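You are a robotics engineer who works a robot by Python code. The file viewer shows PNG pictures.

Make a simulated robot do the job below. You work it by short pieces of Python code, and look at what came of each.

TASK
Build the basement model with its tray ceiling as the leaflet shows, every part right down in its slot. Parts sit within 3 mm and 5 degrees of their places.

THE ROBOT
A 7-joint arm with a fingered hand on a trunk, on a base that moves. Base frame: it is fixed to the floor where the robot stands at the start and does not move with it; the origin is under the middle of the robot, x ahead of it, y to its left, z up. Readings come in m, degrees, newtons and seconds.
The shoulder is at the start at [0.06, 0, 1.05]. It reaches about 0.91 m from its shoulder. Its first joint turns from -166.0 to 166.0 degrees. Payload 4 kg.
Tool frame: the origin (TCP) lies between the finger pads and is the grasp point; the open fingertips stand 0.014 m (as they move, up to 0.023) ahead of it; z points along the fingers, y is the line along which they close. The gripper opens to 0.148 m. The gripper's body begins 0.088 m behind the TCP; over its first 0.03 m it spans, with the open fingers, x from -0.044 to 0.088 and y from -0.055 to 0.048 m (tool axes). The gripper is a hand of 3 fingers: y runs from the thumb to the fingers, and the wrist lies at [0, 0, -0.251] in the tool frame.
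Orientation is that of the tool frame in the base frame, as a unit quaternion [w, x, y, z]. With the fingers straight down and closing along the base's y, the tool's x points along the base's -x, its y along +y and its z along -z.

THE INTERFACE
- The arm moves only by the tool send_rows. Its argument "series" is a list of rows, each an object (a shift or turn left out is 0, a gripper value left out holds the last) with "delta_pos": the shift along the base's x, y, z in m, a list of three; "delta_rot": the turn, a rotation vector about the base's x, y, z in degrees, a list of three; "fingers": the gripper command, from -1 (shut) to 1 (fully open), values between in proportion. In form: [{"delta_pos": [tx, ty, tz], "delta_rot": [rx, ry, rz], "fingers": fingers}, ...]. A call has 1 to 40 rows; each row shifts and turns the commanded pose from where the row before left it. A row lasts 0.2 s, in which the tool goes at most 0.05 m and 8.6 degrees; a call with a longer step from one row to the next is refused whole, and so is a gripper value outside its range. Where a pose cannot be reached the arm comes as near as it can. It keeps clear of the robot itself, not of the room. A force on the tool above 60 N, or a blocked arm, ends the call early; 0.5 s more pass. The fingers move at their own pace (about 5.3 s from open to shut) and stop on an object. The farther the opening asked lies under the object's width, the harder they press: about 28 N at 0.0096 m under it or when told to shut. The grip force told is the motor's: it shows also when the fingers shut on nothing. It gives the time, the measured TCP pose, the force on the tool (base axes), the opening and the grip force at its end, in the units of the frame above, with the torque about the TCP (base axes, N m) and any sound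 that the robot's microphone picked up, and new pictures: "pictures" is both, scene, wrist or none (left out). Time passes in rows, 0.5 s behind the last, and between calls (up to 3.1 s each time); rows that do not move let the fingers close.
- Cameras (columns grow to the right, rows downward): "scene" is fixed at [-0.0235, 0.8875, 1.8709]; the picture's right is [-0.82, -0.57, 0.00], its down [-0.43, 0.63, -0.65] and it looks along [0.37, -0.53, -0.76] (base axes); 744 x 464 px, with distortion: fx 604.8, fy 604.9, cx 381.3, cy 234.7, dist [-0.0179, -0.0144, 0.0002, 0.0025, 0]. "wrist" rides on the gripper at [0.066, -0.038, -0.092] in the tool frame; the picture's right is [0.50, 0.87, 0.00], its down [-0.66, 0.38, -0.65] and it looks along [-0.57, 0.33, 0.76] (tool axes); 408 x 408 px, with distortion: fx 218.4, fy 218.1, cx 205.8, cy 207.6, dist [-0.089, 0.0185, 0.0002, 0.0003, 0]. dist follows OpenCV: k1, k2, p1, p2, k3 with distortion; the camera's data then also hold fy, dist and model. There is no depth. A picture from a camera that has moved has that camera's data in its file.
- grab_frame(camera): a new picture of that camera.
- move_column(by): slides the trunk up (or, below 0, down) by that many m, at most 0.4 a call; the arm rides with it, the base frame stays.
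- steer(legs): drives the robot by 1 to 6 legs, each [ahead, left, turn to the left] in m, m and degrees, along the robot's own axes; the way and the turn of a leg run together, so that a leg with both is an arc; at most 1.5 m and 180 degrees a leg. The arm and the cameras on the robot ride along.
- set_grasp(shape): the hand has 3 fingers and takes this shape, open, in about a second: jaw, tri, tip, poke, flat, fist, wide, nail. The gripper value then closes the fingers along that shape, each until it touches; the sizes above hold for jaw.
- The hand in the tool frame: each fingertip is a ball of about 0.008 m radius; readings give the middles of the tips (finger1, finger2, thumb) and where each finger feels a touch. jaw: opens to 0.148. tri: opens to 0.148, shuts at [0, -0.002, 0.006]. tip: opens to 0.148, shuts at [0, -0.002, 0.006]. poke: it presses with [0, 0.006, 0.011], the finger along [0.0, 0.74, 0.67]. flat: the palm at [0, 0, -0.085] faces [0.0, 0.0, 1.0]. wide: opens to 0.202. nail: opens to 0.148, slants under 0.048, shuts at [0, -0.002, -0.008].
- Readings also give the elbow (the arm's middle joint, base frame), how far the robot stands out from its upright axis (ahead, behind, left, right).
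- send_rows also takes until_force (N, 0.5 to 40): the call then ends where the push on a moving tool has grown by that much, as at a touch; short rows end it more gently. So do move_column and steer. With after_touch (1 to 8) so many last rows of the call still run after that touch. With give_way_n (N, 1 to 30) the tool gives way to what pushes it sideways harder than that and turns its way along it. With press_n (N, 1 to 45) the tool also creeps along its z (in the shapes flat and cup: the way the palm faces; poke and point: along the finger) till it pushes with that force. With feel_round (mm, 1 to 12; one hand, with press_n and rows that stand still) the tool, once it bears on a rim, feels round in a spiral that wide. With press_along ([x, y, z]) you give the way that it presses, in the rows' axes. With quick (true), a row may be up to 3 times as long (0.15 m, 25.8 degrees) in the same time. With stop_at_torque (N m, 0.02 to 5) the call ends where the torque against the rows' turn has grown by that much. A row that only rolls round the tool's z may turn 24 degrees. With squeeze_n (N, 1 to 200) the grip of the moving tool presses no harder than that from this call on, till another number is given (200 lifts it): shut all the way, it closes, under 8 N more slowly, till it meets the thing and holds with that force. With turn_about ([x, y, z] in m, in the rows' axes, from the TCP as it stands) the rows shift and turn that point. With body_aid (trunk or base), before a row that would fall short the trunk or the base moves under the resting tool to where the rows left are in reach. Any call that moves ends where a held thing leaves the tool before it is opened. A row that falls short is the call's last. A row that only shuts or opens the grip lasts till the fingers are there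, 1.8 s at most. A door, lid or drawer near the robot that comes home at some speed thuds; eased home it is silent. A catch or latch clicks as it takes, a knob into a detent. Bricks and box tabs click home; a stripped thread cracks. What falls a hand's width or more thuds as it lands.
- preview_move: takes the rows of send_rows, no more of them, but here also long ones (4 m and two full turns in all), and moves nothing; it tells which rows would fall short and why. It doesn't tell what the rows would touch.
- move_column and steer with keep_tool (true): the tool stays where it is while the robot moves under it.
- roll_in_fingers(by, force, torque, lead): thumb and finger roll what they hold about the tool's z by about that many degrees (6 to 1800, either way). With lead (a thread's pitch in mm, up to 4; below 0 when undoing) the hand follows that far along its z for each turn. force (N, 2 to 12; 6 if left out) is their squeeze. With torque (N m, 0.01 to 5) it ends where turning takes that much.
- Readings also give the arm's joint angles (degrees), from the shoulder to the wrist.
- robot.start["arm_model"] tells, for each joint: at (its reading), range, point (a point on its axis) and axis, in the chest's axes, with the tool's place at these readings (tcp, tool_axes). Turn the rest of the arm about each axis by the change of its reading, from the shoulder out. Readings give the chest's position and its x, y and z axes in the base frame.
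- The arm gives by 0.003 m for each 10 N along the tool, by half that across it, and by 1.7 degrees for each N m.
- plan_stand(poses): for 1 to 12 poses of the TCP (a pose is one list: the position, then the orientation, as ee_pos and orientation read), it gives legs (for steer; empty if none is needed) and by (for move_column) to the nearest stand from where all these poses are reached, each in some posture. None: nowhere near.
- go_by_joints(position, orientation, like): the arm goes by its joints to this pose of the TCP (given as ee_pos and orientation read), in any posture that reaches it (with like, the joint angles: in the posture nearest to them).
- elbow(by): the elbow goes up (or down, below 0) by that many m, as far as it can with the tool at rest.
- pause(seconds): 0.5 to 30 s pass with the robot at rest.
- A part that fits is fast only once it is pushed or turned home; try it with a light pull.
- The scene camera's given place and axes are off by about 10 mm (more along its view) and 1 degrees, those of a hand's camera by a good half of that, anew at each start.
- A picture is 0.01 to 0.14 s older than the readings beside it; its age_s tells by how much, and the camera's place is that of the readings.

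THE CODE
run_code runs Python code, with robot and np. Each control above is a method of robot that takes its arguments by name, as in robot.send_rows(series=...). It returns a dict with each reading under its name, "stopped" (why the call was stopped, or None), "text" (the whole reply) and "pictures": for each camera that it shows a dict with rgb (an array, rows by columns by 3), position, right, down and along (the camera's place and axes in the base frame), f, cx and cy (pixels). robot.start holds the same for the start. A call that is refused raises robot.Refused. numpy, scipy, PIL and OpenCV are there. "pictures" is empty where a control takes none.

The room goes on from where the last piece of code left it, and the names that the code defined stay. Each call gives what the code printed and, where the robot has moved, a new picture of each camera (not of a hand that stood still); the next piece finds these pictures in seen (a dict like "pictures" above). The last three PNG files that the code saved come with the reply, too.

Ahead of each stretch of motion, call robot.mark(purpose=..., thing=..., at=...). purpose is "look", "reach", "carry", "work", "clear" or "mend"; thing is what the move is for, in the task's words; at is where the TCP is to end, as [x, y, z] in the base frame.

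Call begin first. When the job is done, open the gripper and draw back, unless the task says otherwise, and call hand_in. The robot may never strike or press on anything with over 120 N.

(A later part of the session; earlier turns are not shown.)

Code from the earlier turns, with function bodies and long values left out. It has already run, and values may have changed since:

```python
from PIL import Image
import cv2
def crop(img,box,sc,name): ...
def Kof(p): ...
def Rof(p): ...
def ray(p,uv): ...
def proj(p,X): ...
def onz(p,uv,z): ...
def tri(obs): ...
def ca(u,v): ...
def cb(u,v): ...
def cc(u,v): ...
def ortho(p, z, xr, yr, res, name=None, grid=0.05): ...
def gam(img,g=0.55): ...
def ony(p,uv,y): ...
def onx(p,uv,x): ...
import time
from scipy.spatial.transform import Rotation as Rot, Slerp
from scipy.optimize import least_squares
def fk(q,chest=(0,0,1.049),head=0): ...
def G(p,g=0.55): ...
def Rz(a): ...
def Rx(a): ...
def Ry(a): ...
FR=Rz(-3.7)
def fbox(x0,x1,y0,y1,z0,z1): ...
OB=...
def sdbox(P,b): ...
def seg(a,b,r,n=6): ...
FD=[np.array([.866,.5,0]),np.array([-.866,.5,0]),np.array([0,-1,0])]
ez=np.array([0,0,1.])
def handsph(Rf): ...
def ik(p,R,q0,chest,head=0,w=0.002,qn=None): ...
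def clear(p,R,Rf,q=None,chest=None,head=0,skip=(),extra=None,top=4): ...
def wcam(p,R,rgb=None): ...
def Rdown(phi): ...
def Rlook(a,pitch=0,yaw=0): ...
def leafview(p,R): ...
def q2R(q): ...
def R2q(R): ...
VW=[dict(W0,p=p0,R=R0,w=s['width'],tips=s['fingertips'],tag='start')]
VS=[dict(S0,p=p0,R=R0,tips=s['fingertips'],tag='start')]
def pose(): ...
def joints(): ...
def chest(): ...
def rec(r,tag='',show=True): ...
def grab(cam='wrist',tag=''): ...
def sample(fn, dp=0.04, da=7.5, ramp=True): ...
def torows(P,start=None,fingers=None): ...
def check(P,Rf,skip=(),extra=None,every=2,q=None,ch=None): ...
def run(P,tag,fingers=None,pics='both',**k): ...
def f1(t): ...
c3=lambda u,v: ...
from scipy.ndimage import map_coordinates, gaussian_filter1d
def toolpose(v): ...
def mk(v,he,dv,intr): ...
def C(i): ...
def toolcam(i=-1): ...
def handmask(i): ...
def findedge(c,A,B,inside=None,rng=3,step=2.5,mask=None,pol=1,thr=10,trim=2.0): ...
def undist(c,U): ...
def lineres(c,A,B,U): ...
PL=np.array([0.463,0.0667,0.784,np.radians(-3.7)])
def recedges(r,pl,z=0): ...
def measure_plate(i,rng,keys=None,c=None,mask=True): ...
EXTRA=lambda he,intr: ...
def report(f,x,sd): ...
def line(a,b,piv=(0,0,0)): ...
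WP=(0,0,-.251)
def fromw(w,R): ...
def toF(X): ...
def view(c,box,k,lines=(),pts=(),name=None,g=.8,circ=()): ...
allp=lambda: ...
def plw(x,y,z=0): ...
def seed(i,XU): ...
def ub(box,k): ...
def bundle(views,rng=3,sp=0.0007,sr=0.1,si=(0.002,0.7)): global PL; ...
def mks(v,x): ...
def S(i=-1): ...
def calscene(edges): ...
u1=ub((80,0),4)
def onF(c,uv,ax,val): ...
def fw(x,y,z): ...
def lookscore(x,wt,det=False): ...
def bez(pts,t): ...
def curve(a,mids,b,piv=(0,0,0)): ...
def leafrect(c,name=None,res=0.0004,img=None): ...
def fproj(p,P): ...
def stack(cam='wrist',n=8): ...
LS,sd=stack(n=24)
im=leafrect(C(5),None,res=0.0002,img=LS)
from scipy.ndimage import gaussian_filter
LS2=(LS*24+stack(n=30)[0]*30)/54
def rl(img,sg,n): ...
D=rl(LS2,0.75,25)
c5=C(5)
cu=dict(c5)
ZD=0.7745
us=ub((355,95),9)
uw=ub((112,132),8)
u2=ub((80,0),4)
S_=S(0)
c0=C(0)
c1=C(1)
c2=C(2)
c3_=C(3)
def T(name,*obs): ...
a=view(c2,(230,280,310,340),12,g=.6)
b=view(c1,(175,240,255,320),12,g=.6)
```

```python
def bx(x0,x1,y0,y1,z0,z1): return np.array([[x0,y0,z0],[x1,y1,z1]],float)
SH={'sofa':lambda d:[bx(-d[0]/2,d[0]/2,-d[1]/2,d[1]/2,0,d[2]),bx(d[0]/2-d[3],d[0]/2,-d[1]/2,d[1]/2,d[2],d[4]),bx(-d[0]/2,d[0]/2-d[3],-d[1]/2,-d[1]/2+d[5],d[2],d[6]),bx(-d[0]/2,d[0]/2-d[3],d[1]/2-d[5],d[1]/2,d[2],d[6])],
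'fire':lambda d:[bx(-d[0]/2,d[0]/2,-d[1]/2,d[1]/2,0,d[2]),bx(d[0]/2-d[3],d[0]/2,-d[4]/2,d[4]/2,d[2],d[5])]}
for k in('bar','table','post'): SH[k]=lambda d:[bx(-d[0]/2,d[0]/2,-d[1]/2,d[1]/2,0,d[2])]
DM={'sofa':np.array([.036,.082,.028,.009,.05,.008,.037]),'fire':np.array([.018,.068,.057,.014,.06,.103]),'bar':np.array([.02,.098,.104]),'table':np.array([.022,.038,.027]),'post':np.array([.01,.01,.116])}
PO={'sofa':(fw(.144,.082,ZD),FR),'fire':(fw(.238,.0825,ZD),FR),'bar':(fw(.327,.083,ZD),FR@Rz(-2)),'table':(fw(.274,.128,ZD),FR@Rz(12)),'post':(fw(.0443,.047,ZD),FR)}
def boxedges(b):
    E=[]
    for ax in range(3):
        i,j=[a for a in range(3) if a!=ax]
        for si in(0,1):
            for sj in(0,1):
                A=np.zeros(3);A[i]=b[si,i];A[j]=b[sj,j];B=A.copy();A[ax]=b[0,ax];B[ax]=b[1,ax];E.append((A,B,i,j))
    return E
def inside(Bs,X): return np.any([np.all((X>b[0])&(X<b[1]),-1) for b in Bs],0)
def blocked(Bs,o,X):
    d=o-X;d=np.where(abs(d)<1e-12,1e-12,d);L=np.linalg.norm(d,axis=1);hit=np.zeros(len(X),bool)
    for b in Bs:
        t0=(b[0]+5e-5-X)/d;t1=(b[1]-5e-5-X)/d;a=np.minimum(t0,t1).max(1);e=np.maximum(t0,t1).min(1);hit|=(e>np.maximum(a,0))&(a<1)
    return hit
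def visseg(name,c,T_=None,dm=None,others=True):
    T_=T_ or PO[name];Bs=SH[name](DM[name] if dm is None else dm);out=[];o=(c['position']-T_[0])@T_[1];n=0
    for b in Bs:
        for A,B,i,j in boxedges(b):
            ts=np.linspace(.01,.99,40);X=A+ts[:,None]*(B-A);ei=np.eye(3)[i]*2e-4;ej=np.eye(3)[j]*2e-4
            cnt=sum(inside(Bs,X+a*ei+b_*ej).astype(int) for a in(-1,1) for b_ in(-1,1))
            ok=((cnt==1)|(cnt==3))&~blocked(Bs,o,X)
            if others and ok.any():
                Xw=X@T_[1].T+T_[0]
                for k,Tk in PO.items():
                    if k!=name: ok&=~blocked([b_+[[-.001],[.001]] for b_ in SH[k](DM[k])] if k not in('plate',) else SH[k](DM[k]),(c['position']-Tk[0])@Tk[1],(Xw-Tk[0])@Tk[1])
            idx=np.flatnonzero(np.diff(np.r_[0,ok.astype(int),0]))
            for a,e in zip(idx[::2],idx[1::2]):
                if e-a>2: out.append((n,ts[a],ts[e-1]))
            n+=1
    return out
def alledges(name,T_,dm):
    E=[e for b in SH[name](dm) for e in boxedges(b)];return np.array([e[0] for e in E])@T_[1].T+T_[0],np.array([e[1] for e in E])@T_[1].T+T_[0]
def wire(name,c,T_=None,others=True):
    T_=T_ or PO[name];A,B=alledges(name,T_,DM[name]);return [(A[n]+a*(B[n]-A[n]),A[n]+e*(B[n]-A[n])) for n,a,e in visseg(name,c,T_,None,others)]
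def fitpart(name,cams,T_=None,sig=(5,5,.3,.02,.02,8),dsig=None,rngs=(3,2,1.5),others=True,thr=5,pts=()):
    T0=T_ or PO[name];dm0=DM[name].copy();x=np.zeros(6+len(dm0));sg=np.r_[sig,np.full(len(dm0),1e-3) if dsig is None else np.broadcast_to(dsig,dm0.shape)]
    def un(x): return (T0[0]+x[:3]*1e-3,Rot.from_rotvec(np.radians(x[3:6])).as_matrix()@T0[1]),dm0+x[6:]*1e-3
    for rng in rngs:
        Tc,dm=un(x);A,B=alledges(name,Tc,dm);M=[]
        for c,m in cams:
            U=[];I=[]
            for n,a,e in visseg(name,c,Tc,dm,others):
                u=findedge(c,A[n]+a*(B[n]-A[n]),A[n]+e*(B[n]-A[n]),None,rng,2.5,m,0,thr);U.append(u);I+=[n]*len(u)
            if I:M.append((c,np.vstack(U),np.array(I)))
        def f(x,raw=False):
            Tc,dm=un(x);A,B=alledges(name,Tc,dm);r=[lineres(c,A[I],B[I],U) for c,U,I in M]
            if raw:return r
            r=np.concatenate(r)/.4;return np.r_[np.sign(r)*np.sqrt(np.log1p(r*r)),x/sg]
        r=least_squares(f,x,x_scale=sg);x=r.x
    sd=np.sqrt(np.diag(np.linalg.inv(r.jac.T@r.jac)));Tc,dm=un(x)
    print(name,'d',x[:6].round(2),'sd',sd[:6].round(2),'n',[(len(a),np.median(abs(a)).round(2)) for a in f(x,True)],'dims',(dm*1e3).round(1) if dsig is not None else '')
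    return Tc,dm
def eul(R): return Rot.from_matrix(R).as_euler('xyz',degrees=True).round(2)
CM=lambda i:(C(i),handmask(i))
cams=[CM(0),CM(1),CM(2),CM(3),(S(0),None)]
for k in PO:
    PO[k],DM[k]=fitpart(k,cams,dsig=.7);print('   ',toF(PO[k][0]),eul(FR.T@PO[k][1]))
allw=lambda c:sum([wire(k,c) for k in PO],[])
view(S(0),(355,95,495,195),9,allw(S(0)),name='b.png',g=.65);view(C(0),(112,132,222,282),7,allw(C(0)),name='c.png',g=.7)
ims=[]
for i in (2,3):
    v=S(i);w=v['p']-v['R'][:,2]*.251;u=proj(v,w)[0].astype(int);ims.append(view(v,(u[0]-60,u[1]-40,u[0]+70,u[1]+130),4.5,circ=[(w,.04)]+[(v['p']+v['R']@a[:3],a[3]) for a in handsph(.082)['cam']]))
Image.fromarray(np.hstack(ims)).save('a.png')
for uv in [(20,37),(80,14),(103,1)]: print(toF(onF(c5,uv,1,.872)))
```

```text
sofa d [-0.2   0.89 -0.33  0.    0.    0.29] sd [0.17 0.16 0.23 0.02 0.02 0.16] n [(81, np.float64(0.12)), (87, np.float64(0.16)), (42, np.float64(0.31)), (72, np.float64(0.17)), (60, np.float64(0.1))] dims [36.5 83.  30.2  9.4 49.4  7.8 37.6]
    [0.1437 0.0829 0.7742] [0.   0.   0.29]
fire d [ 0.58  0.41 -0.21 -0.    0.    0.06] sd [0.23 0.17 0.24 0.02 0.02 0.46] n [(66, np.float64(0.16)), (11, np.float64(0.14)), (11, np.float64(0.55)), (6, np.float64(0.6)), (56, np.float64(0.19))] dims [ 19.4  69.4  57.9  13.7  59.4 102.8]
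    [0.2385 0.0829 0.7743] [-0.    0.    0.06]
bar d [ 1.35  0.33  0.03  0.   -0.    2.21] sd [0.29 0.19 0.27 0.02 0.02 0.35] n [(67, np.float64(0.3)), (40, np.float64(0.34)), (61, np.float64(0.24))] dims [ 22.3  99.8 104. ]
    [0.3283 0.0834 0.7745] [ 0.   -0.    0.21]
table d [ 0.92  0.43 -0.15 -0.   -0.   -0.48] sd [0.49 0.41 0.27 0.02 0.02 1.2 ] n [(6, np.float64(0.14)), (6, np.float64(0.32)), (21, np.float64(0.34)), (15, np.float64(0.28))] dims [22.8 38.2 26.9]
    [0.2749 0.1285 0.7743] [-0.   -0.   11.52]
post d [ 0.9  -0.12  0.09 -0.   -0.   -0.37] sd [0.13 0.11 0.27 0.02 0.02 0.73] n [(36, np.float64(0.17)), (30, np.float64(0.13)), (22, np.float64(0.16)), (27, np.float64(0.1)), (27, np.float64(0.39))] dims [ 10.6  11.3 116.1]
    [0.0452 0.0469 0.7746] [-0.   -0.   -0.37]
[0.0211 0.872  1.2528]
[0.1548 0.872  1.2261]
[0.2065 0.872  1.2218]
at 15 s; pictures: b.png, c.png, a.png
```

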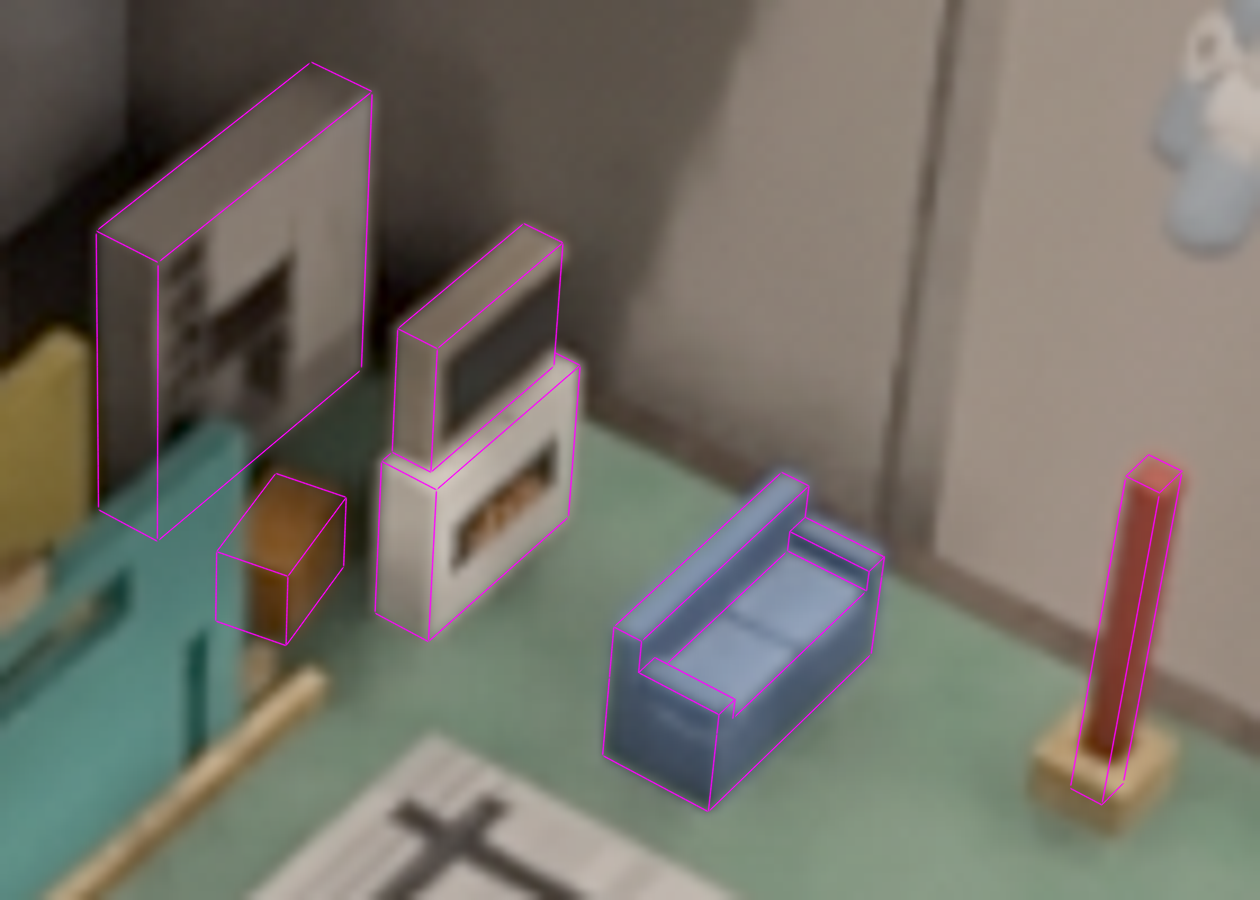

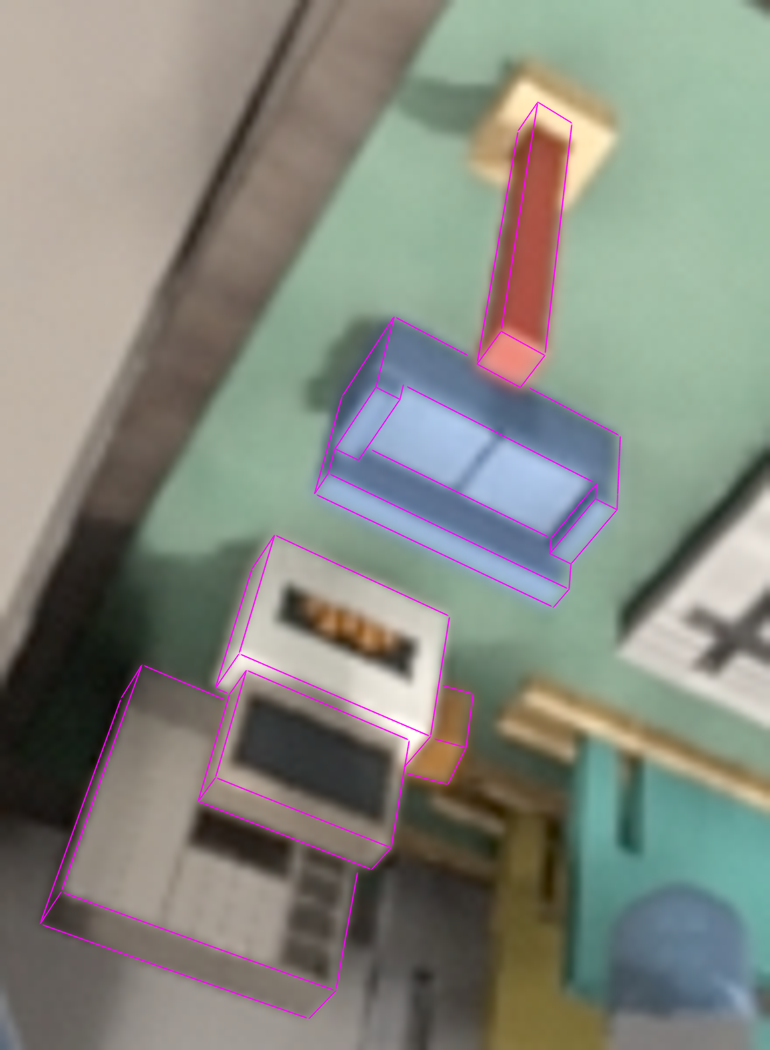

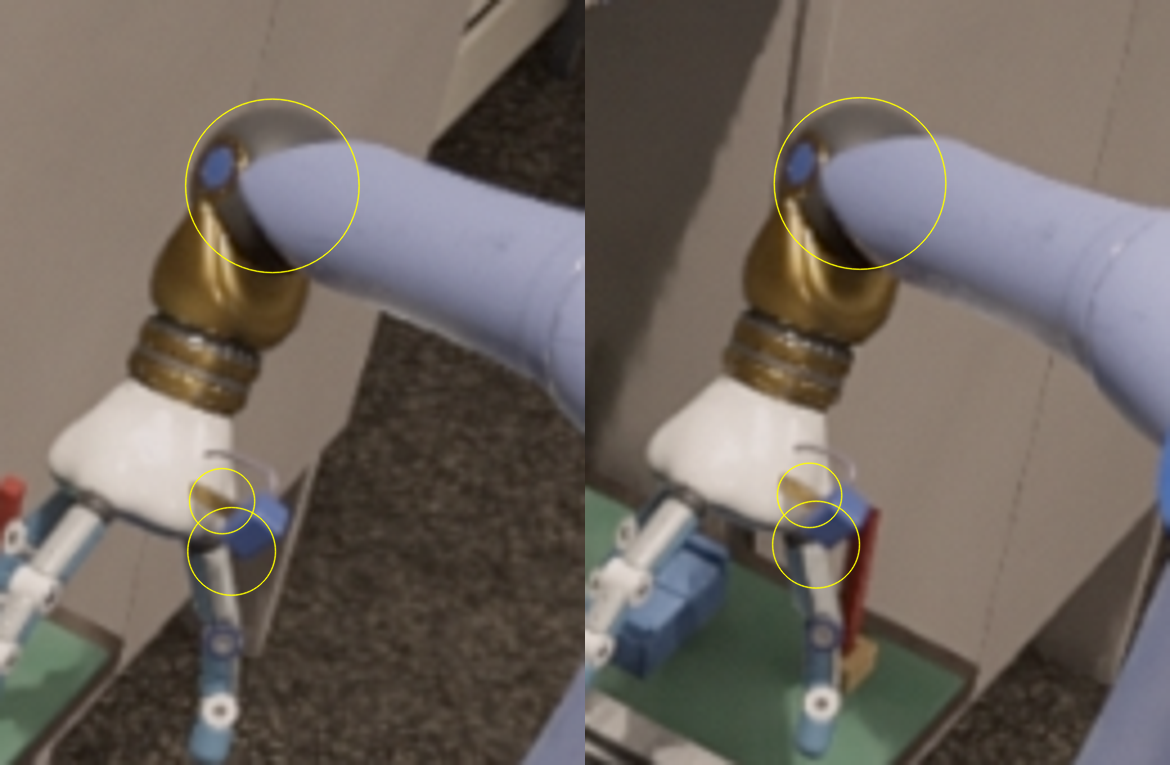

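```python
GAM=2.2
def findedge(c,A,B,inside=None,rng=3,step=2.5,mask=None,pol=1,thr=10,trim=2.0):
    A=np.array(A,float);B=np.array(B,float)
    T=np.linspace(0,1,200)[:,None];X=A+T*(B-A);Xc=(X-c['position'])@Rof(c)
    ok=(Xc[:,2]>0.02)&(np.hypot(Xc[:,0],Xc[:,1])<1.5*Xc[:,2])
    if ok.sum()<3:return np.zeros((0,2))
    X=X[ok];U=fproj(c,X);L=np.r_[0,np.cumsum(np.linalg.norm(np.diff(U,axis=0),axis=1))]
    if L[-1]<2*trim+.5:return np.zeros((0,2))
    ls=np.linspace(trim,L[-1]-trim,max(1,int((L[-1]-2*trim)/step))+1);idx=np.clip(np.searchsorted(L,ls),1,len(U)-1)
    img=(np.asarray(c['rgb'],'f4')/255.)**GAM;H,W=img.shape[:2];out=[];ss=np.arange(-rng-1.5,rng+1.51,.25)
    for j in idx:
        u=U[j];t=U[j]-U[j-1];t/=np.linalg.norm(t);n=np.array([-t[1],t[0]])
        if not(6<u[0]<W-7 and 6<u[1]<H-7):continue
        if mask is not None and mask[int(u[1]),int(u[0])]:continue
        if inside is not None and (fproj(c,(X[j]+0.001*np.array(inside))[None])[0]-u)@n>0:n=-n
        Q=u+ss[:,None]*n
        pr=np.mean([[map_coordinates(img[...,k],[Q[:,1]+o*t[1],Q[:,0]+o*t[0]],order=1,mode='nearest') for k in range(3)] for o in(-.8,0,.8)],0)
        pr=pr*255/GAM*(pr.mean()+1e-3)**(1/GAM-1)
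        g=gaussian_filter1d(pr,2.4,order=1,axis=1,mode='nearest')*4
        g=pol*g.mean(0) if pol else np.sqrt((g**2).mean(0))
        ks=[k for k in range(6,len(g)-6) if g[k]>=thr and g[k]>=g[k-1] and g[k]>=g[k+1]]
        if not ks:continue
        k=max(ks,key=lambda k:g[k]*np.exp(-.5*(ss[k]/rng)**2))
        d=0.5*(g[k-1]-g[k+1])/(g[k-1]-2*g[k]+g[k+1]-1e-9)
        out.append(u+n*(ss[k]+d*.25))
    return np.array(out).reshape(-1,2)
for GAM in (1.0,1.6,2.2):
    o=bundle([0,1,2,3,4],1.5);print('GAM',GAM);report(*o)
    E=allp();A=np.array([e[0] for e in E]);B=np.array([e[1] for e in E]);N=np.array([e[2] for e in E]);bias=[]
    for i in range(4):
        U,I=measure_plate(i,1.5);r0=lineres(C(i),A[I],B[I],U);r1=lineres(C(i),A[I]+N[I]*1e-3,B[I]+N[I]*1e-3,U);bias.append(np.median(r0/(r0-r1)))
    print('inward bias mm',np.round(bias,2))
```

```text
GAM 1.0
0 222 med 0.163 [0.18 0.   0.02] [-0.05 -0.01 -0.03]
1 257 med 0.093 [-0.21 -0.03  0.24] [-0.05 -0.07  0.07]
2 294 med 0.068 [ 0.58 -0.17  0.04] [ 0.   -0.04 -0.06]
3 492 med 0.069 [-0.66  0.09 -0.04] [ 0.07  0.07 -0.01]
4 112 med 0.165 [ 0.12  0.11 -0.26] [ 0.   -0.02 -0.  ]
he [  6.1805  -4.9653 -13.6255] [ 0.1577 -0.0372 -0.3841] sd [1.0001 1.1958 1.7178] [0.1263 0.1325 0.155 ]
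in [-0.0009  0.0043 -0.3706] [0.0018 0.5516 0.5521]
PL [0.4541 0.0626 0.7957] -3.3979965398177345 [0.8361 1.2446 1.7183]
sofa c -26.6 21.8 size 84.2 38.3
table c -26.5 -29.9 size 40.5 24.6
fire c -21.7 -74.7 size 70.2 20.5
bar c 46.9 33.7 size 22.4 100.1
post c -75.3 61.7 size 12.5 12.5
L c 0.9 94.6 size 174.6 10.3
R c 0.8 -94.6 size 174.9 10.7
B c 68.0 -0.0 size 10.3 229.5
inward bias mm [ 0.48  0.21  0.11 -0.07]
GAM 1.6
0 222 med 0.088 [ 0.19  0.05 -0.03] [-0.05  0.   -0.04]
1 257 med 0.071 [-0.22 -0.05  0.29] [-0.05 -0.06  0.07]
2 294 med 0.048 [ 0.61 -0.27  0.02] [ 0.02 -0.02 -0.06]
3 491 med 0.055 [-0.7   0.17 -0.07] [ 0.05  0.05 -0.01]
4 111 med 0.113 [ 0.12  0.1  -0.21] [-0.   -0.03  0.01]
he [  6.1421  -5.2849 -13.7582] [ 0.1616 -0.0347 -0.4078] sd [0.9912 1.1884 1.7067] [0.1255 0.1312 0.1529]
in [-0.0008 -0.0588 -0.3582] [0.0018 0.5462 0.5478]
PL [0.454  0.0626 0.7955] -3.372752087300068 [0.8306 1.2396 1.7105]
sofa c -26.7 21.9 size 84.6 38.7
table c -26.5 -29.9 size 40.9 24.9
fire c -21.7 -74.7 size 70.5 20.8
bar c 46.9 33.8 size 22.8 100.6
post c -75.4 61.8 size 12.8 12.9
L c 0.8 94.6 size 175.2 10.9
R c 0.9 -94.6 size 175.5 11.0
B c 68.0 0.0 size 10.7 230.1
inward bias mm [ 0.25  0.16  0.05 -0.04]
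GAM 2.2
0 222 med 0.067 [ 0.2   0.11 -0.08] [-0.04  0.02 -0.03]
1 259 med 0.067 [-0.22 -0.05  0.34] [-0.06 -0.06  0.07]
2 300 med 0.048 [ 0.62 -0.34 -0.02] [ 0.02 -0.01 -0.05]
3 492 med 0.046 [-0.72  0.22 -0.09] [ 0.03  0.04 -0.02]
4 112 med 0.064 [ 0.13  0.07 -0.15] [-0.01 -0.03  0.  ]
he [  6.2267  -5.5735 -13.9328] [ 0.1657 -0.0366 -0.4132] sd [0.9884 1.1854 1.7024] [0.1252 0.1305 0.1518]
in [-0.0007 -0.0969 -0.3492] [0.0018 0.5425 0.5463]
PL [0.4538 0.0625 0.7954] -3.3688538728498543 [0.8288 1.2379 1.7066]
sofa c -26.7 21.9 size 84.9 39.1
table c -26.5 -29.9 size 41.2 25.2
fire c -21.7 -74.7 size 70.8 21.0
bar c 46.8 33.8 size 23.1 101.0
post c -75.5 61.8 size 13.2 13.3
L c 0.8 94.7 size 175.6 11.3
R c 0.9 -94.7 size 175.9 11.3
B c 68.0 0.1 size 11.0 230.6
inward bias mm [ 0.08  0.09  0.01 -0.01]
at 15 s; pictures: none, as the robot has not moved
```

```python
cams=[CM(0),CM(1),CM(2),CM(3)];calscene(True);cams.append((S(0),None))
DM.update({'sofa':np.array([.036,.082,.030,.009,.049,.0075,.0375]),'fire':np.array([.018,.068,.058,.013,.059,.103]),'bar':np.array([.02,.098,.104]),'table':np.array([.022,.038,.027]),'post':np.array([.01,.01,.116])})
for k in PO:
    PO[k],_=fitpart(k,cams,dsig=.5,rngs=(1.5,));print('   ',toF(PO[k][0]),eul(FR.T@PO[k][1]))
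def handsph(Rf):
    d={}
    d['fing']=np.array(sum([seg(f*.036-.09*ez,f*(Rf+.002)-.018*ez,.0115,10) for f in FD],[]))
    d['tip']=np.array(sum([seg(f*Rf-.010*ez,f*Rf+.006*ez,.008,5) for f in FD],[]))
    d['palm']=np.array([np.r_[.038*np.cos(a),.038*np.sin(a),z,.012] for a in np.arange(0,6.28,.35) for z in(-.1,-.125)]+[[0,0,-.115,.03]]+seg([0,0,-.15],[0,0,-.22],.036))
    d['cam']=np.array([[.07,-.04,-.098,.017],[.079,-.046,-.114,.02]])
    d['wrist']=np.array([[0,0,-.251,.04]])
    return d
def syncOB(held=None):
    for k in list(OB):
        if k.split('#')[0] in PO: del OB[k]
    for k,T_ in PO.items():
        if k==held:continue
        for j,b in enumerate(SH[k](DM[k])): OB['%s#%d'%(k,j)]=(T_[0]+T_[1]@b.mean(0),T_[1],(b[1]-b[0])/2)
syncOB()
PR=Rz(np.degrees(PL[3]));OB['plate']=(plw(0,0,-.0105),PR,np.array([.1,.125,.0105]));OB['rack']=fbox(.232,.37,.157,.40,.774,.79)
def fcmd(R): return 2*(2*(R-.008))/.148-1
V=(fw(.222,.092,.918),FR@Ry(-28)@Rdown(90))
wV=V[0]-V[1][:,2]*.251;print(wV)
a=pose();l=line(a,V,WP);wa=a[0]-a[1][:,2]*.251
def f1(t):
    R=l(t**1.6)[1];return bez([wa,wa+[-.01,-.10,0],wa+[-.14,-.07,0],wV],t)+R[:,2]*.251,R
P=sample(f1,dp=.03);q=joints();c,h=chest()
for i,(p,R) in enumerate(P):
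    Rf=max(.082-.0028*i,.045);q,e=ik(p,R,q,c,h);print(i,p.round(3),q.round(0),round(e,4),clear(p,R,Rf,q,c,h,top=3))
print(robot.preview_move(series=torows(P))['text'])
```

```text
scene [-0.0012 -0.0061 -0.0182] [ 0.2736  0.6703 -0.3778] [ 0.2 -0.7  0.9  0.1  0.6 -0.   0.6  0.7  0.7  1.1  0.3 -0.  -0.2  0.6
 -0.7  0.1  0.   0.3 -0.   0.2 -1.5 -0.1]
sofa d [-0.32 -0.09 -0.36  0.    0.    0.19] sd [0.18 0.15 0.23 0.02 0.02 0.17] n [(83, np.float64(0.17)), (89, np.float64(0.23)), (41, np.float64(0.26)), (71, np.float64(0.19)), (64, np.float64(0.2))] dims [36.  82.6 30.4  9.1 49.9  7.6 38.1]
    [0.1434 0.0828 0.7738] [0.   0.   0.47]
fire d [-0.26 -0.01 -0.36 -0.    0.    0.04] sd [0.23 0.18 0.24 0.02 0.02 0.44] n [(77, np.float64(0.31)), (11, np.float64(0.14)), (12, np.float64(0.42)), (6, np.float64(0.55)), (62, np.float64(0.19))] dims [ 18.3  68.4  57.9  12.9  58.9 103. ]
    [0.2383 0.0829 0.7739] [-0.    0.    0.11]
bar d [-0.42  0.43 -0.07  0.   -0.   -0.4 ] sd [0.28 0.21 0.26 0.02 0.02 0.35] n [(64, np.float64(0.57)), (40, np.float64(0.35)), (55, np.float64(0.19))] dims [ 21.   98.6 103.6]
    [0.3279 0.0838 0.7745] [ 0.   -0.   -0.19]
table d [ 0.2  -0.27 -0.22 -0.   -0.    0.84] sd [0.46 0.35 0.26 0.02 0.02 1.22] n [(10, np.float64(0.19)), (4, np.float64(0.34)), (19, np.float64(0.27)), (16, np.float64(0.25))] dims [22.1 37.9 26.4]
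    [0.2751 0.1282 0.7741] [-0.   -0.   12.36]
post d [-0.17 -0.3  -0.02 -0.   -0.    0.87] sd [0.1  0.1  0.27 0.02 0.02 0.61] n [(46, np.float64(0.16)), (34, np.float64(0.12)), (21, np.float64(0.21)), (29, np.float64(0.11)), (27, np.float64(0.32))] dims [ 11.3  11.3 115.6]
    [0.0451 0.0466 0.7746] [-0.  -0.   0.5]
[ 0.4519 -0.1369  1.1396]
0 [0.693 0.177 1.082] [  6.  29. -13.  62.  88. 103.  52.] 0.0 [(0.0041, 'cam', 'cab'), (0.016, 'tip', 'leaf'), (0.0187, 'fing', 'back')]
1 [0.687 0.16  1.075] [  7.  29. -14.  62.  86. 105.  50.] 0.0 [(0.0076, 'cam', 'cab'), (0.0201, 'tip', 'leaf'), (0.0264, 'fing', 'back')]
2 [0.674 0.14  1.059] [  8.  28. -15.  64.  83. 108.  45.] 0.0 [(0.0155, 'cam', 'cab'), (0.0384, 'tip', 'leaf'), (0.0409, 'fing', 'back')]
3 [0.66  0.123 1.041] [  9.  26. -17.  66.  78. 110.  39.] 0.0 [(0.0255, 'cam', 'cab'), (0.0425, 'fore', 'cab'), (0.0468, 'wrist', 'cab')]
4 [0.645 0.108 1.022] [  9.  24. -18.  69.  72. 110.  32.] 0.0 [(0.0368, 'cam', 'cab'), (0.0401, 'fore', 'cab'), (0.0463, 'tip', 'teal')]
5 [0.63  0.093 1.003] [  8.  22. -19.  73.  66. 110.  25.] 0.0 [(0.0292, 'tip', 'teal'), (0.0351, 'fing', 'teal'), (0.0375, 'fore', 'cab')]
6 [0.616 0.077 0.984] [  8.  20. -21.  76.  60. 108.  18.] 0.0 [(0.014, 'tip', 'teal'), (0.0219, 'fing', 'teal'), (0.0355, 'fore', 'cab')]
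7 [0.602 0.06  0.965] [  8.  17. -21.  80.  54. 105.  11.] 0.0 [(0.0003, 'tip', 'teal'), (0.0101, 'fing', 'teal'), (0.0344, 'fore', 'cab')]
8 [0.591 0.042 0.947] [  7.  15. -22.  83.  48. 102.   5.] 0.0 [(-0.0009, 'tip', 'teal'), (0.0026, 'fing', 'teal'), (0.034, 'fore', 'cab')]
9 [0.582 0.024 0.932] [  7.  12. -23.  86.  42.  98.  -1.] 0.0 [(0.0018, 'fing', 'teal'), (0.0033, 'tip', 'teal'), (0.0335, 'fore', 'cab')]
10 [0.574 0.004 0.92 ] [  7.   9. -23.  89.  37.  93.  -6.] 0.0 [(0.0054, 'fing', 'teal'), (0.006, 'tip', 'teal'), (0.0335, 'fore', 'cab')]
11 [ 0.569 -0.017  0.91 ] [  7.   7. -24.  92.  33.  89. -11.] 0.0 [(0.0112, 'tip', 'teal'), (0.0195, 'fing', 'teal'), (0.0338, 'fore', 'cab')]
12 [ 0.565 -0.038  0.904] [  6.   5. -24.  94.  29.  84. -15.] 0.0 [(0.0066, 'tip', 'teal'), (0.0254, 'fing', 'teal'), (0.0322, 'fing', 'fire#1')]
13 [ 0.563 -0.059  0.9  ] [  6.   3. -24.  96.  25.  79. -19.] 0.0 [(0.0009, 'tip', 'teal'), (0.0184, 'tip', 'fire#1'), (0.0206, 'fing', 'teal')]
14 [ 0.563 -0.081  0.9  ] [  7.   0. -24.  98.  21.  74. -22.] 0.0 [(-0.0008, 'tip', 'teal'), (0.0049, 'tip', 'fire#1'), (0.0198, 'fing', 'teal')]
15 [ 0.564 -0.103  0.903] [  7.  -1. -24.  99.  18.  69. -26.] 0.0 [(0.0121, 'tip', 'fire#1'), (0.0142, 'tip', 'teal'), (0.0279, 'fing', 'teal')]
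16 [ 0.566 -0.124  0.909] [  7.  -3. -24. 101.  15.  64. -29.] 0.0 [(0.0236, 'tip', 'fire#1'), (0.0339, 'tip', 'teal'), (0.0375, 'wrist', 'cab')]
17 [ 0.568 -0.138  0.915] [  7.  -4. -24. 101.  14.  60. -32.] 0.0 [(0.0331, 'tip', 'fire#1'), (0.0397, 'wrist', 'cab'), (0.0399, 'fore', 'cab')]
18 [ 0.569 -0.145  0.918] [  7.  -5. -25. 102.  13.  59. -33.] 0.0 [(0.0383, 'tip', 'fire#1'), (0.041, 'wrist', 'cab'), (0.0411, 'fore', 'cab')]
every row is in reach
fingertips at the last pose, as now bent (base frame): [[0.614, -0.074, 0.932], [0.605, -0.216, 0.932], [0.5, -0.139, 0.875]]
at 15 s; pictures: scene, wrist
```

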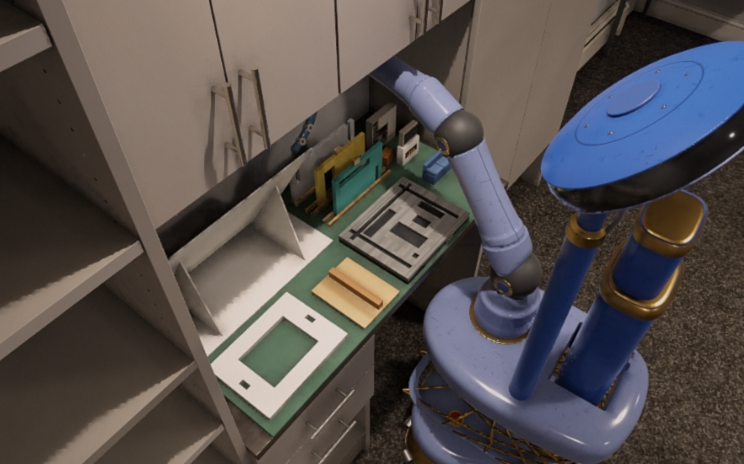

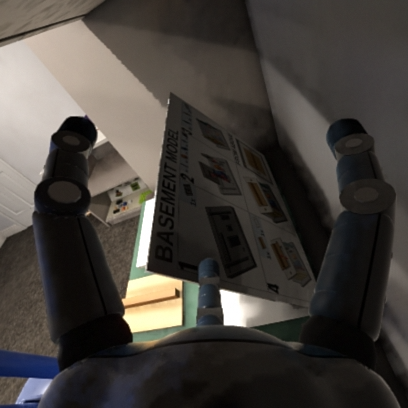

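```python
def foresph(W):
    c,h=chest();sh=c+[.06,0,0];d=W-sh;L=np.linalg.norm(d,axis=1)[:,None];u=d/L;up=ez-u*u[:,2:3];up/=np.linalg.norm(up,axis=1)[:,None]
    a=np.arccos(np.clip((L**2+.3255**2-.3386**2)/(2*L*.3255),-1,1))+np.radians(6.4);f=-u*np.cos(a)+up*np.sin(a)
    ss=np.array([.04,.08,.12,.16,.2,.24]);return W[:,None]+f[:,None]*ss[None,:,None],np.array([.037,.037,.039,.042,.046,.05]),f,L[:,0]
def heldsph(name,Th,stepm=.008):
    A,B=alledges(name,Th,DM[name]);X=np.vstack([np.linspace(a,b,int(np.linalg.norm(b-a)/stepm)+2) for a,b in zip(A,B)]);X=np.unique(X.round(4),axis=0);return np.c_[X,np.zeros(len(X))]
def dists(Ps,Rs,Rfs,extra,names):
    H=[HSC.setdefault(round(r,4),np.vstack(list(handsph(r).values()))) if round(r,4) not in HSC else HSC[round(r,4)] for r in Rfs];H=np.array(H)
    if extra is not None:H=np.concatenate([H,np.repeat(extra[None],len(H),0)],1)
    X=np.einsum('tij,tnj->tni',Rs,H[...,:3])+Ps[:,None];F,fr,f,L=foresph(Ps-Rs[:,:,2]*.251)
    X=np.concatenate([X,F],1);rad=np.r_[H[0,:,3],fr]
    D=np.array([(sdbox(X.reshape(-1,3),OB[n]).reshape(X.shape[:2])-rad).min(1) for n in names]).T
    return D,np.degrees(np.arccos(-(f*Rs[:,:,2]).sum(1))),L
HSC={}
from math import comb
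def plan(a,b,Rf,extra=None,margin=.02,skip=(),x0=None,deg=5,n=31,rotw=1.0,piv=(0,0,0),marg={}):
    l=line(a,b,piv);piv=np.array(piv,float);names=[k for k in OB if k.split('#')[0] not in skip]
    Rfn=Rf if callable(Rf) else (lambda t:Rf)
    def ev(x,ts,base=None):
        Bm=np.array([[comb(deg,k)*t**k*(1-t)**(deg-k) for k in range(1,deg)] for t in ts]);o=Bm@x.reshape(-1,6)
        P0,R0_=base if base else (np.array([l(t)[0] for t in ts]),np.array([l(t)[1] for t in ts]))
        R=Rot.from_rotvec(o[:,3:]*5).as_matrix()@R0_;return P0+R0_@piv+o[:,:3]-R@piv,R
    ts=np.linspace(0,1,n);ts=.5*ts+.25*(1-np.cos(np.pi*ts));base=(np.array([l(t)[0] for t in ts]),np.array([l(t)[1] for t in ts]));Rfs=[Rfn(t) for t in ts]
    D0,_,_=dists(*base,Rfs,extra,names);mm=np.array([marg.get(k.split('#')[0],margin) for k in names])
    M=np.minimum(mm,np.minimum(D0[0]+ts[:,None]*.1,D0[-1]+(1-ts[:,None])*.1))
    def f(x):
        P,R=ev(x,ts,base);D,q6,L=dists(P,R,Rfs,extra,names);xx=np.vstack([np.zeros(6),x.reshape(-1,6),np.zeros(6)])*[1,1,1,rotw,rotw,rotw]
        return np.r_[np.maximum(0,M-D).ravel()*30,np.maximum(0,q6-110)*.02,np.maximum(0,L-.645)*30,np.diff(xx,axis=0).ravel()]
    r=least_squares(f,np.zeros(6*(deg-1)) if x0 is None else np.tile(x0,deg-1) if len(x0)==6 else x0,diff_step=None,max_nfev=40,x_scale=.02)
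    tt=np.linspace(0,1,81);P,R=ev(r.x,tt);D,q6,L=dists(P,R,[Rfn(t) for t in tt],extra,names)
    print('min clearances',[(names[j],round(D[:,j].min(),4),round(tt[D[:,j].argmin()],2)) for j in np.argsort(D.min(0))[:6]].__repr__().replace('np.float64',''),'q6',q6.max().round(0),'L',L.max().round(3),'len',np.linalg.norm(np.diff(P,axis=0),axis=1).sum().round(3))
    for i in range(0,81,10): print('   ',toF(P[i]).round(3),'tilt',np.degrees(np.arccos(min(1,-R[i][2,2]))).round(0),end=';')
    print()
    def fn(t): P,R=ev(r.x,[t]);return P[0],R[0]
    return fn
OB['cab']=fbox(0.152,0.5,-.02,0.905,1.208,2)
V=(fw(.225,.09,.922),FR@Ry(-28)@Rdown(90))
t0=time.time();f1=plan(pose(),V,lambda t:max(.082-.045*t,.045),piv=WP);print(time.time()-t0)
P=sample(f1,dp=.03);q=joints();c,h=chest()
for i,(p,R) in enumerate(P):
    Rf=min(.082,max(.085-.0028*i,.045));q,e=ik(p,R,q,c,h);print(i,p.round(3),q.round(0),round(e,4),clear(p,R,Rf,q,c,h,top=2))
```

```text
min clearances [('cab', (0.0064), (0.0)), ('leaf', (0.0173), (0.0)), ('back', (0.0177), (0.0)), ('teal', (0.0195), (0.48)), ('fire#1', (0.0256), (0.88)), ('right', (0.0458), (1.0))] q6 98.0 L 0.604 len 0.444
    [0.325 0.43  1.083] tilt 82.0;    [0.32  0.398 1.055] tilt 76.0;    [0.292 0.369 1.028] tilt 68.0;    [0.254 0.338 1.   ] tilt 59.0;    [0.218 0.302 0.973] tilt 49.0;    [0.194 0.259 0.948] tilt 38.0;    [0.187 0.209 0.927] tilt 28.0;    [0.199 0.151 0.916] tilt 22.0;    [0.225 0.09  0.922] tilt 28.0;
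4.356465578079224
0 [0.695 0.18  1.078] [  5.  28. -13.  63.  87. 102.  49.] 0.0 [(0.0085, 'cam', 'cab'), (0.0173, 'fing', 'back')]
1 [0.693 0.167 1.067] [  5.  27. -15.  66.  85. 101.  44.] 0.0 [(0.0133, 'cam', 'cab'), (0.0188, 'tip', 'leaf')]
2 [0.681 0.148 1.049] [  6.  24. -16.  70.  80. 101.  36.] 0.0 [(0.022, 'cam', 'cab'), (0.0332, 'tip', 'leaf')]
3 [0.663 0.132 1.032] [  6.  21. -18.  74.  75. 101.  29.] 0.0 [(0.0307, 'cam', 'cab'), (0.0314, 'tip', 'leaf')]
4 [0.643 0.117 1.017] [  5.  18. -19.  78.  69. 101.  23.] 0.0 [(0.032, 'tip', 'leaf'), (0.0343, 'fore', 'cab')]
5 [0.621 0.102 1.003] [  5.  15. -20.  81.  63. 101.  18.] 0.0 [(0.0267, 'tip', 'teal'), (0.0307, 'fore', 'cab')]
6 [0.601 0.086 0.989] [  5.  12. -21.  84.  57. 101.  13.] 0.0 [(0.018, 'tip', 'teal'), (0.0268, 'fing', 'teal')]
7 [0.582 0.068 0.975] [  6.   9. -22.  87.  51. 100.   7.] 0.0 [(0.0162, 'tip', 'teal'), (0.0249, 'fore', 'cab')]
8 [0.565 0.048 0.961] [  6.   7. -22.  89.  45.  98.   2.] 0.0 [(0.0214, 'tip', 'teal'), (0.0227, 'fore', 'cab')]
9 [0.553 0.026 0.948] [  6.   4. -23.  91.  39.  95.  -4.] 0.0 [(0.0213, 'fore', 'cab'), (0.0228, 'wrist', 'cab')]
10 [0.545 0.002 0.937] [  6.   2. -23.  93.  33.  92.  -9.] 0.0 [(0.0206, 'wrist', 'cab'), (0.0208, 'fore', 'cab')]
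11 [ 0.542 -0.022  0.928] [  6.   1. -23.  94.  29.  88. -14.] 0.0 [(0.0199, 'wrist', 'cab'), (0.0202, 'fore', 'cab')]
12 [ 0.543 -0.047  0.921] [  7.  -1. -24.  96.  25.  83. -18.] 0.0 [(0.0218, 'wrist', 'cab'), (0.022, 'fore', 'cab')]
13 [ 0.547 -0.072  0.917] [  7.  -2. -24.  97.  21.  78. -23.] 0.0 [(0.0233, 'tip', 'teal'), (0.0252, 'wrist', 'cab')]
14 [ 0.554 -0.097  0.916] [  7.  -3. -24.  98.  18.  72. -26.] 0.0 [(0.021, 'tip', 'teal'), (0.026, 'tip', 'fire#1')]
15 [ 0.563 -0.122  0.917] [  7.  -4. -24.  99.  15.  66. -30.] 0.0 [(0.032, 'tip', 'fire#1'), (0.0339, 'wrist', 'cab')]
16 [ 0.569 -0.139  0.92 ] [  8.  -4. -24. 100.  14.  61. -32.] 0.0 [(0.0369, 'wrist', 'cab'), (0.0371, 'fore', 'cab')]
17 [ 0.572 -0.147  0.922] [  8.  -4. -24. 100.  13.  59. -33.] 0.0 [(0.0385, 'wrist', 'cab'), (0.0386, 'fore', 'cab')]
at 15 s; pictures: none, as the robot has not moved
```

```python
sub=lambda f,a,b:(lambda t:f(a+(b-a)*t))
robot.mark(purpose='reach',thing='fireplace unit',at=fw(.245,.083,.868).tolist())
r=run(sample(sub(f1,0,.6),dp=.03),'way1',fingers=fcmd(.052))
print(clear(*pose(),.052,joints(),*chest()))
view(C(-1),(0,0,408,408),3,allp()+allw(C(-1)),name='a.png');
```

```text
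| way1 W6 S6 time: 17.6; ee_pos: [0.5566, 0.0366, 0.9524]; orientation: [-0.248, 0.796, 0.498, 0.24]; ft_force: [0.6, 0.1, 0.6]; ft_torque: [-0.01, 0.0, 0.01]; width: 0.0896; grip_force: 0.0; fingertips: [[0.0451, 0.0267, 0.0059], [-0.0451, 0.0262, 0.0061], [0.0007, -0.0538, 0.0061]]; joint angles: [5.9, 5.3, -22.2, 90.4, 40.7, 96.3, -1.9]; joints allow a turn about the tool's z of: [170.0, -170.0]
[(0.0224, 'fore', 'cab'), (0.0243, 'wrist', 'cab'), (0.0281, 'tip', 'teal'), (0.0345, 'fing', 'teal')]
at 18 s; pictures: scene, wrist, a.png
```

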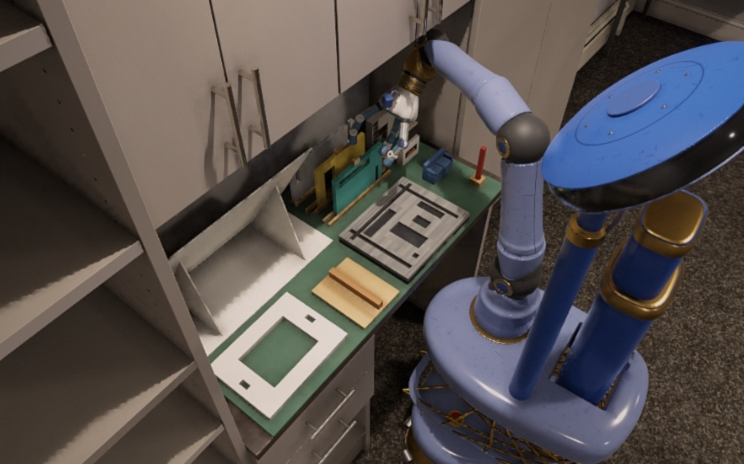

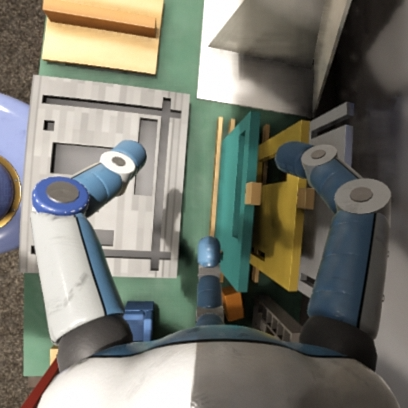

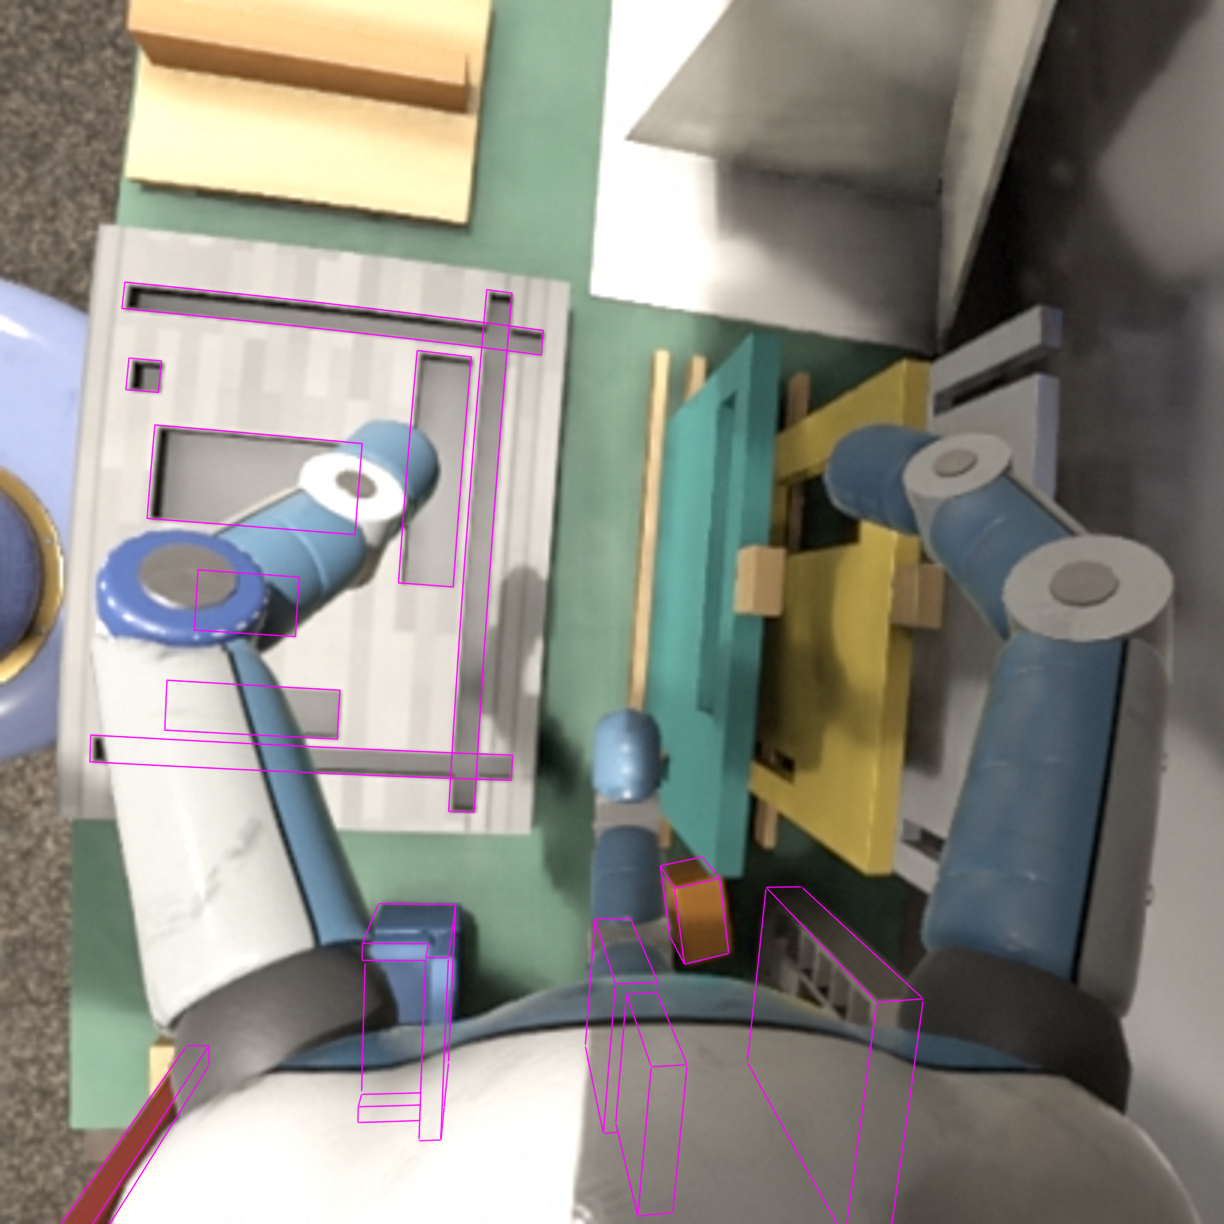

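```python
def joint(i,k,uv,off=.0095):
    c=toolcam(i);o,d=ray(c,uv);n=np.cross(ez,FD[k]);n*=np.sign(n@o);X=o+d*(off-n@o)/(n@d);return np.array([X@FD[k],X[2]])
for i,k,a,b in [(3,2,(193,578),(214,420)),(3,0,(1098,583),(1061,429)),(6,2,(189,577),(357,484)),(6,0,(1084,583),(954,462))]:
    A=joint(i,k,c3(*a),.0105);B=joint(i,k,c3(*b));t=np.array(VW[i]['tips'][k]);Tt=np.array([t@FD[k],t[2]])
    print(i,k,A,B,Tt,'len',np.linalg.norm(B-A).round(4),np.linalg.norm(Tt-B).round(4),'ang',np.degrees(np.arctan2(*(B-A))).round(0),np.degrees(np.arctan2(*(Tt-B))).round(0))
print('disc edge',joint(6,2,c3(97,590),.006),joint(6,2,c3(270,590),.006),'base',joint(6,2,c3(280,1030),.008))
view(S(-1),(365,70,445,180),9,name='a.png');view(S(2),(460,110,560,220),9,name='b.png');
```

```text
3 2 [ 0.064  -0.0486] [ 0.0764 -0.017 ] [0.0819 0.0064] len 0.034 0.024 ang 21.0 13.0
3 0 [ 0.0663 -0.0498] [ 0.0774 -0.0189] [0.0819 0.0059] len 0.0328 0.0252 ang 20.0 10.0
6 2 [ 0.0644 -0.0487] [ 0.0544 -0.0168] [0.0538 0.0061] len 0.0335 0.0229 ang -17.0 -1.0
6 0 [ 0.0651 -0.0491] [ 0.0628 -0.0159] [0.0524 0.0059] len 0.0333 0.0241 ang -4.0 -25.0
disc edge [ 0.0728 -0.0515] [ 0.0571 -0.0415] base [ 0.0381 -0.0898]
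at 18 s; pictures: a.png, b.png
```

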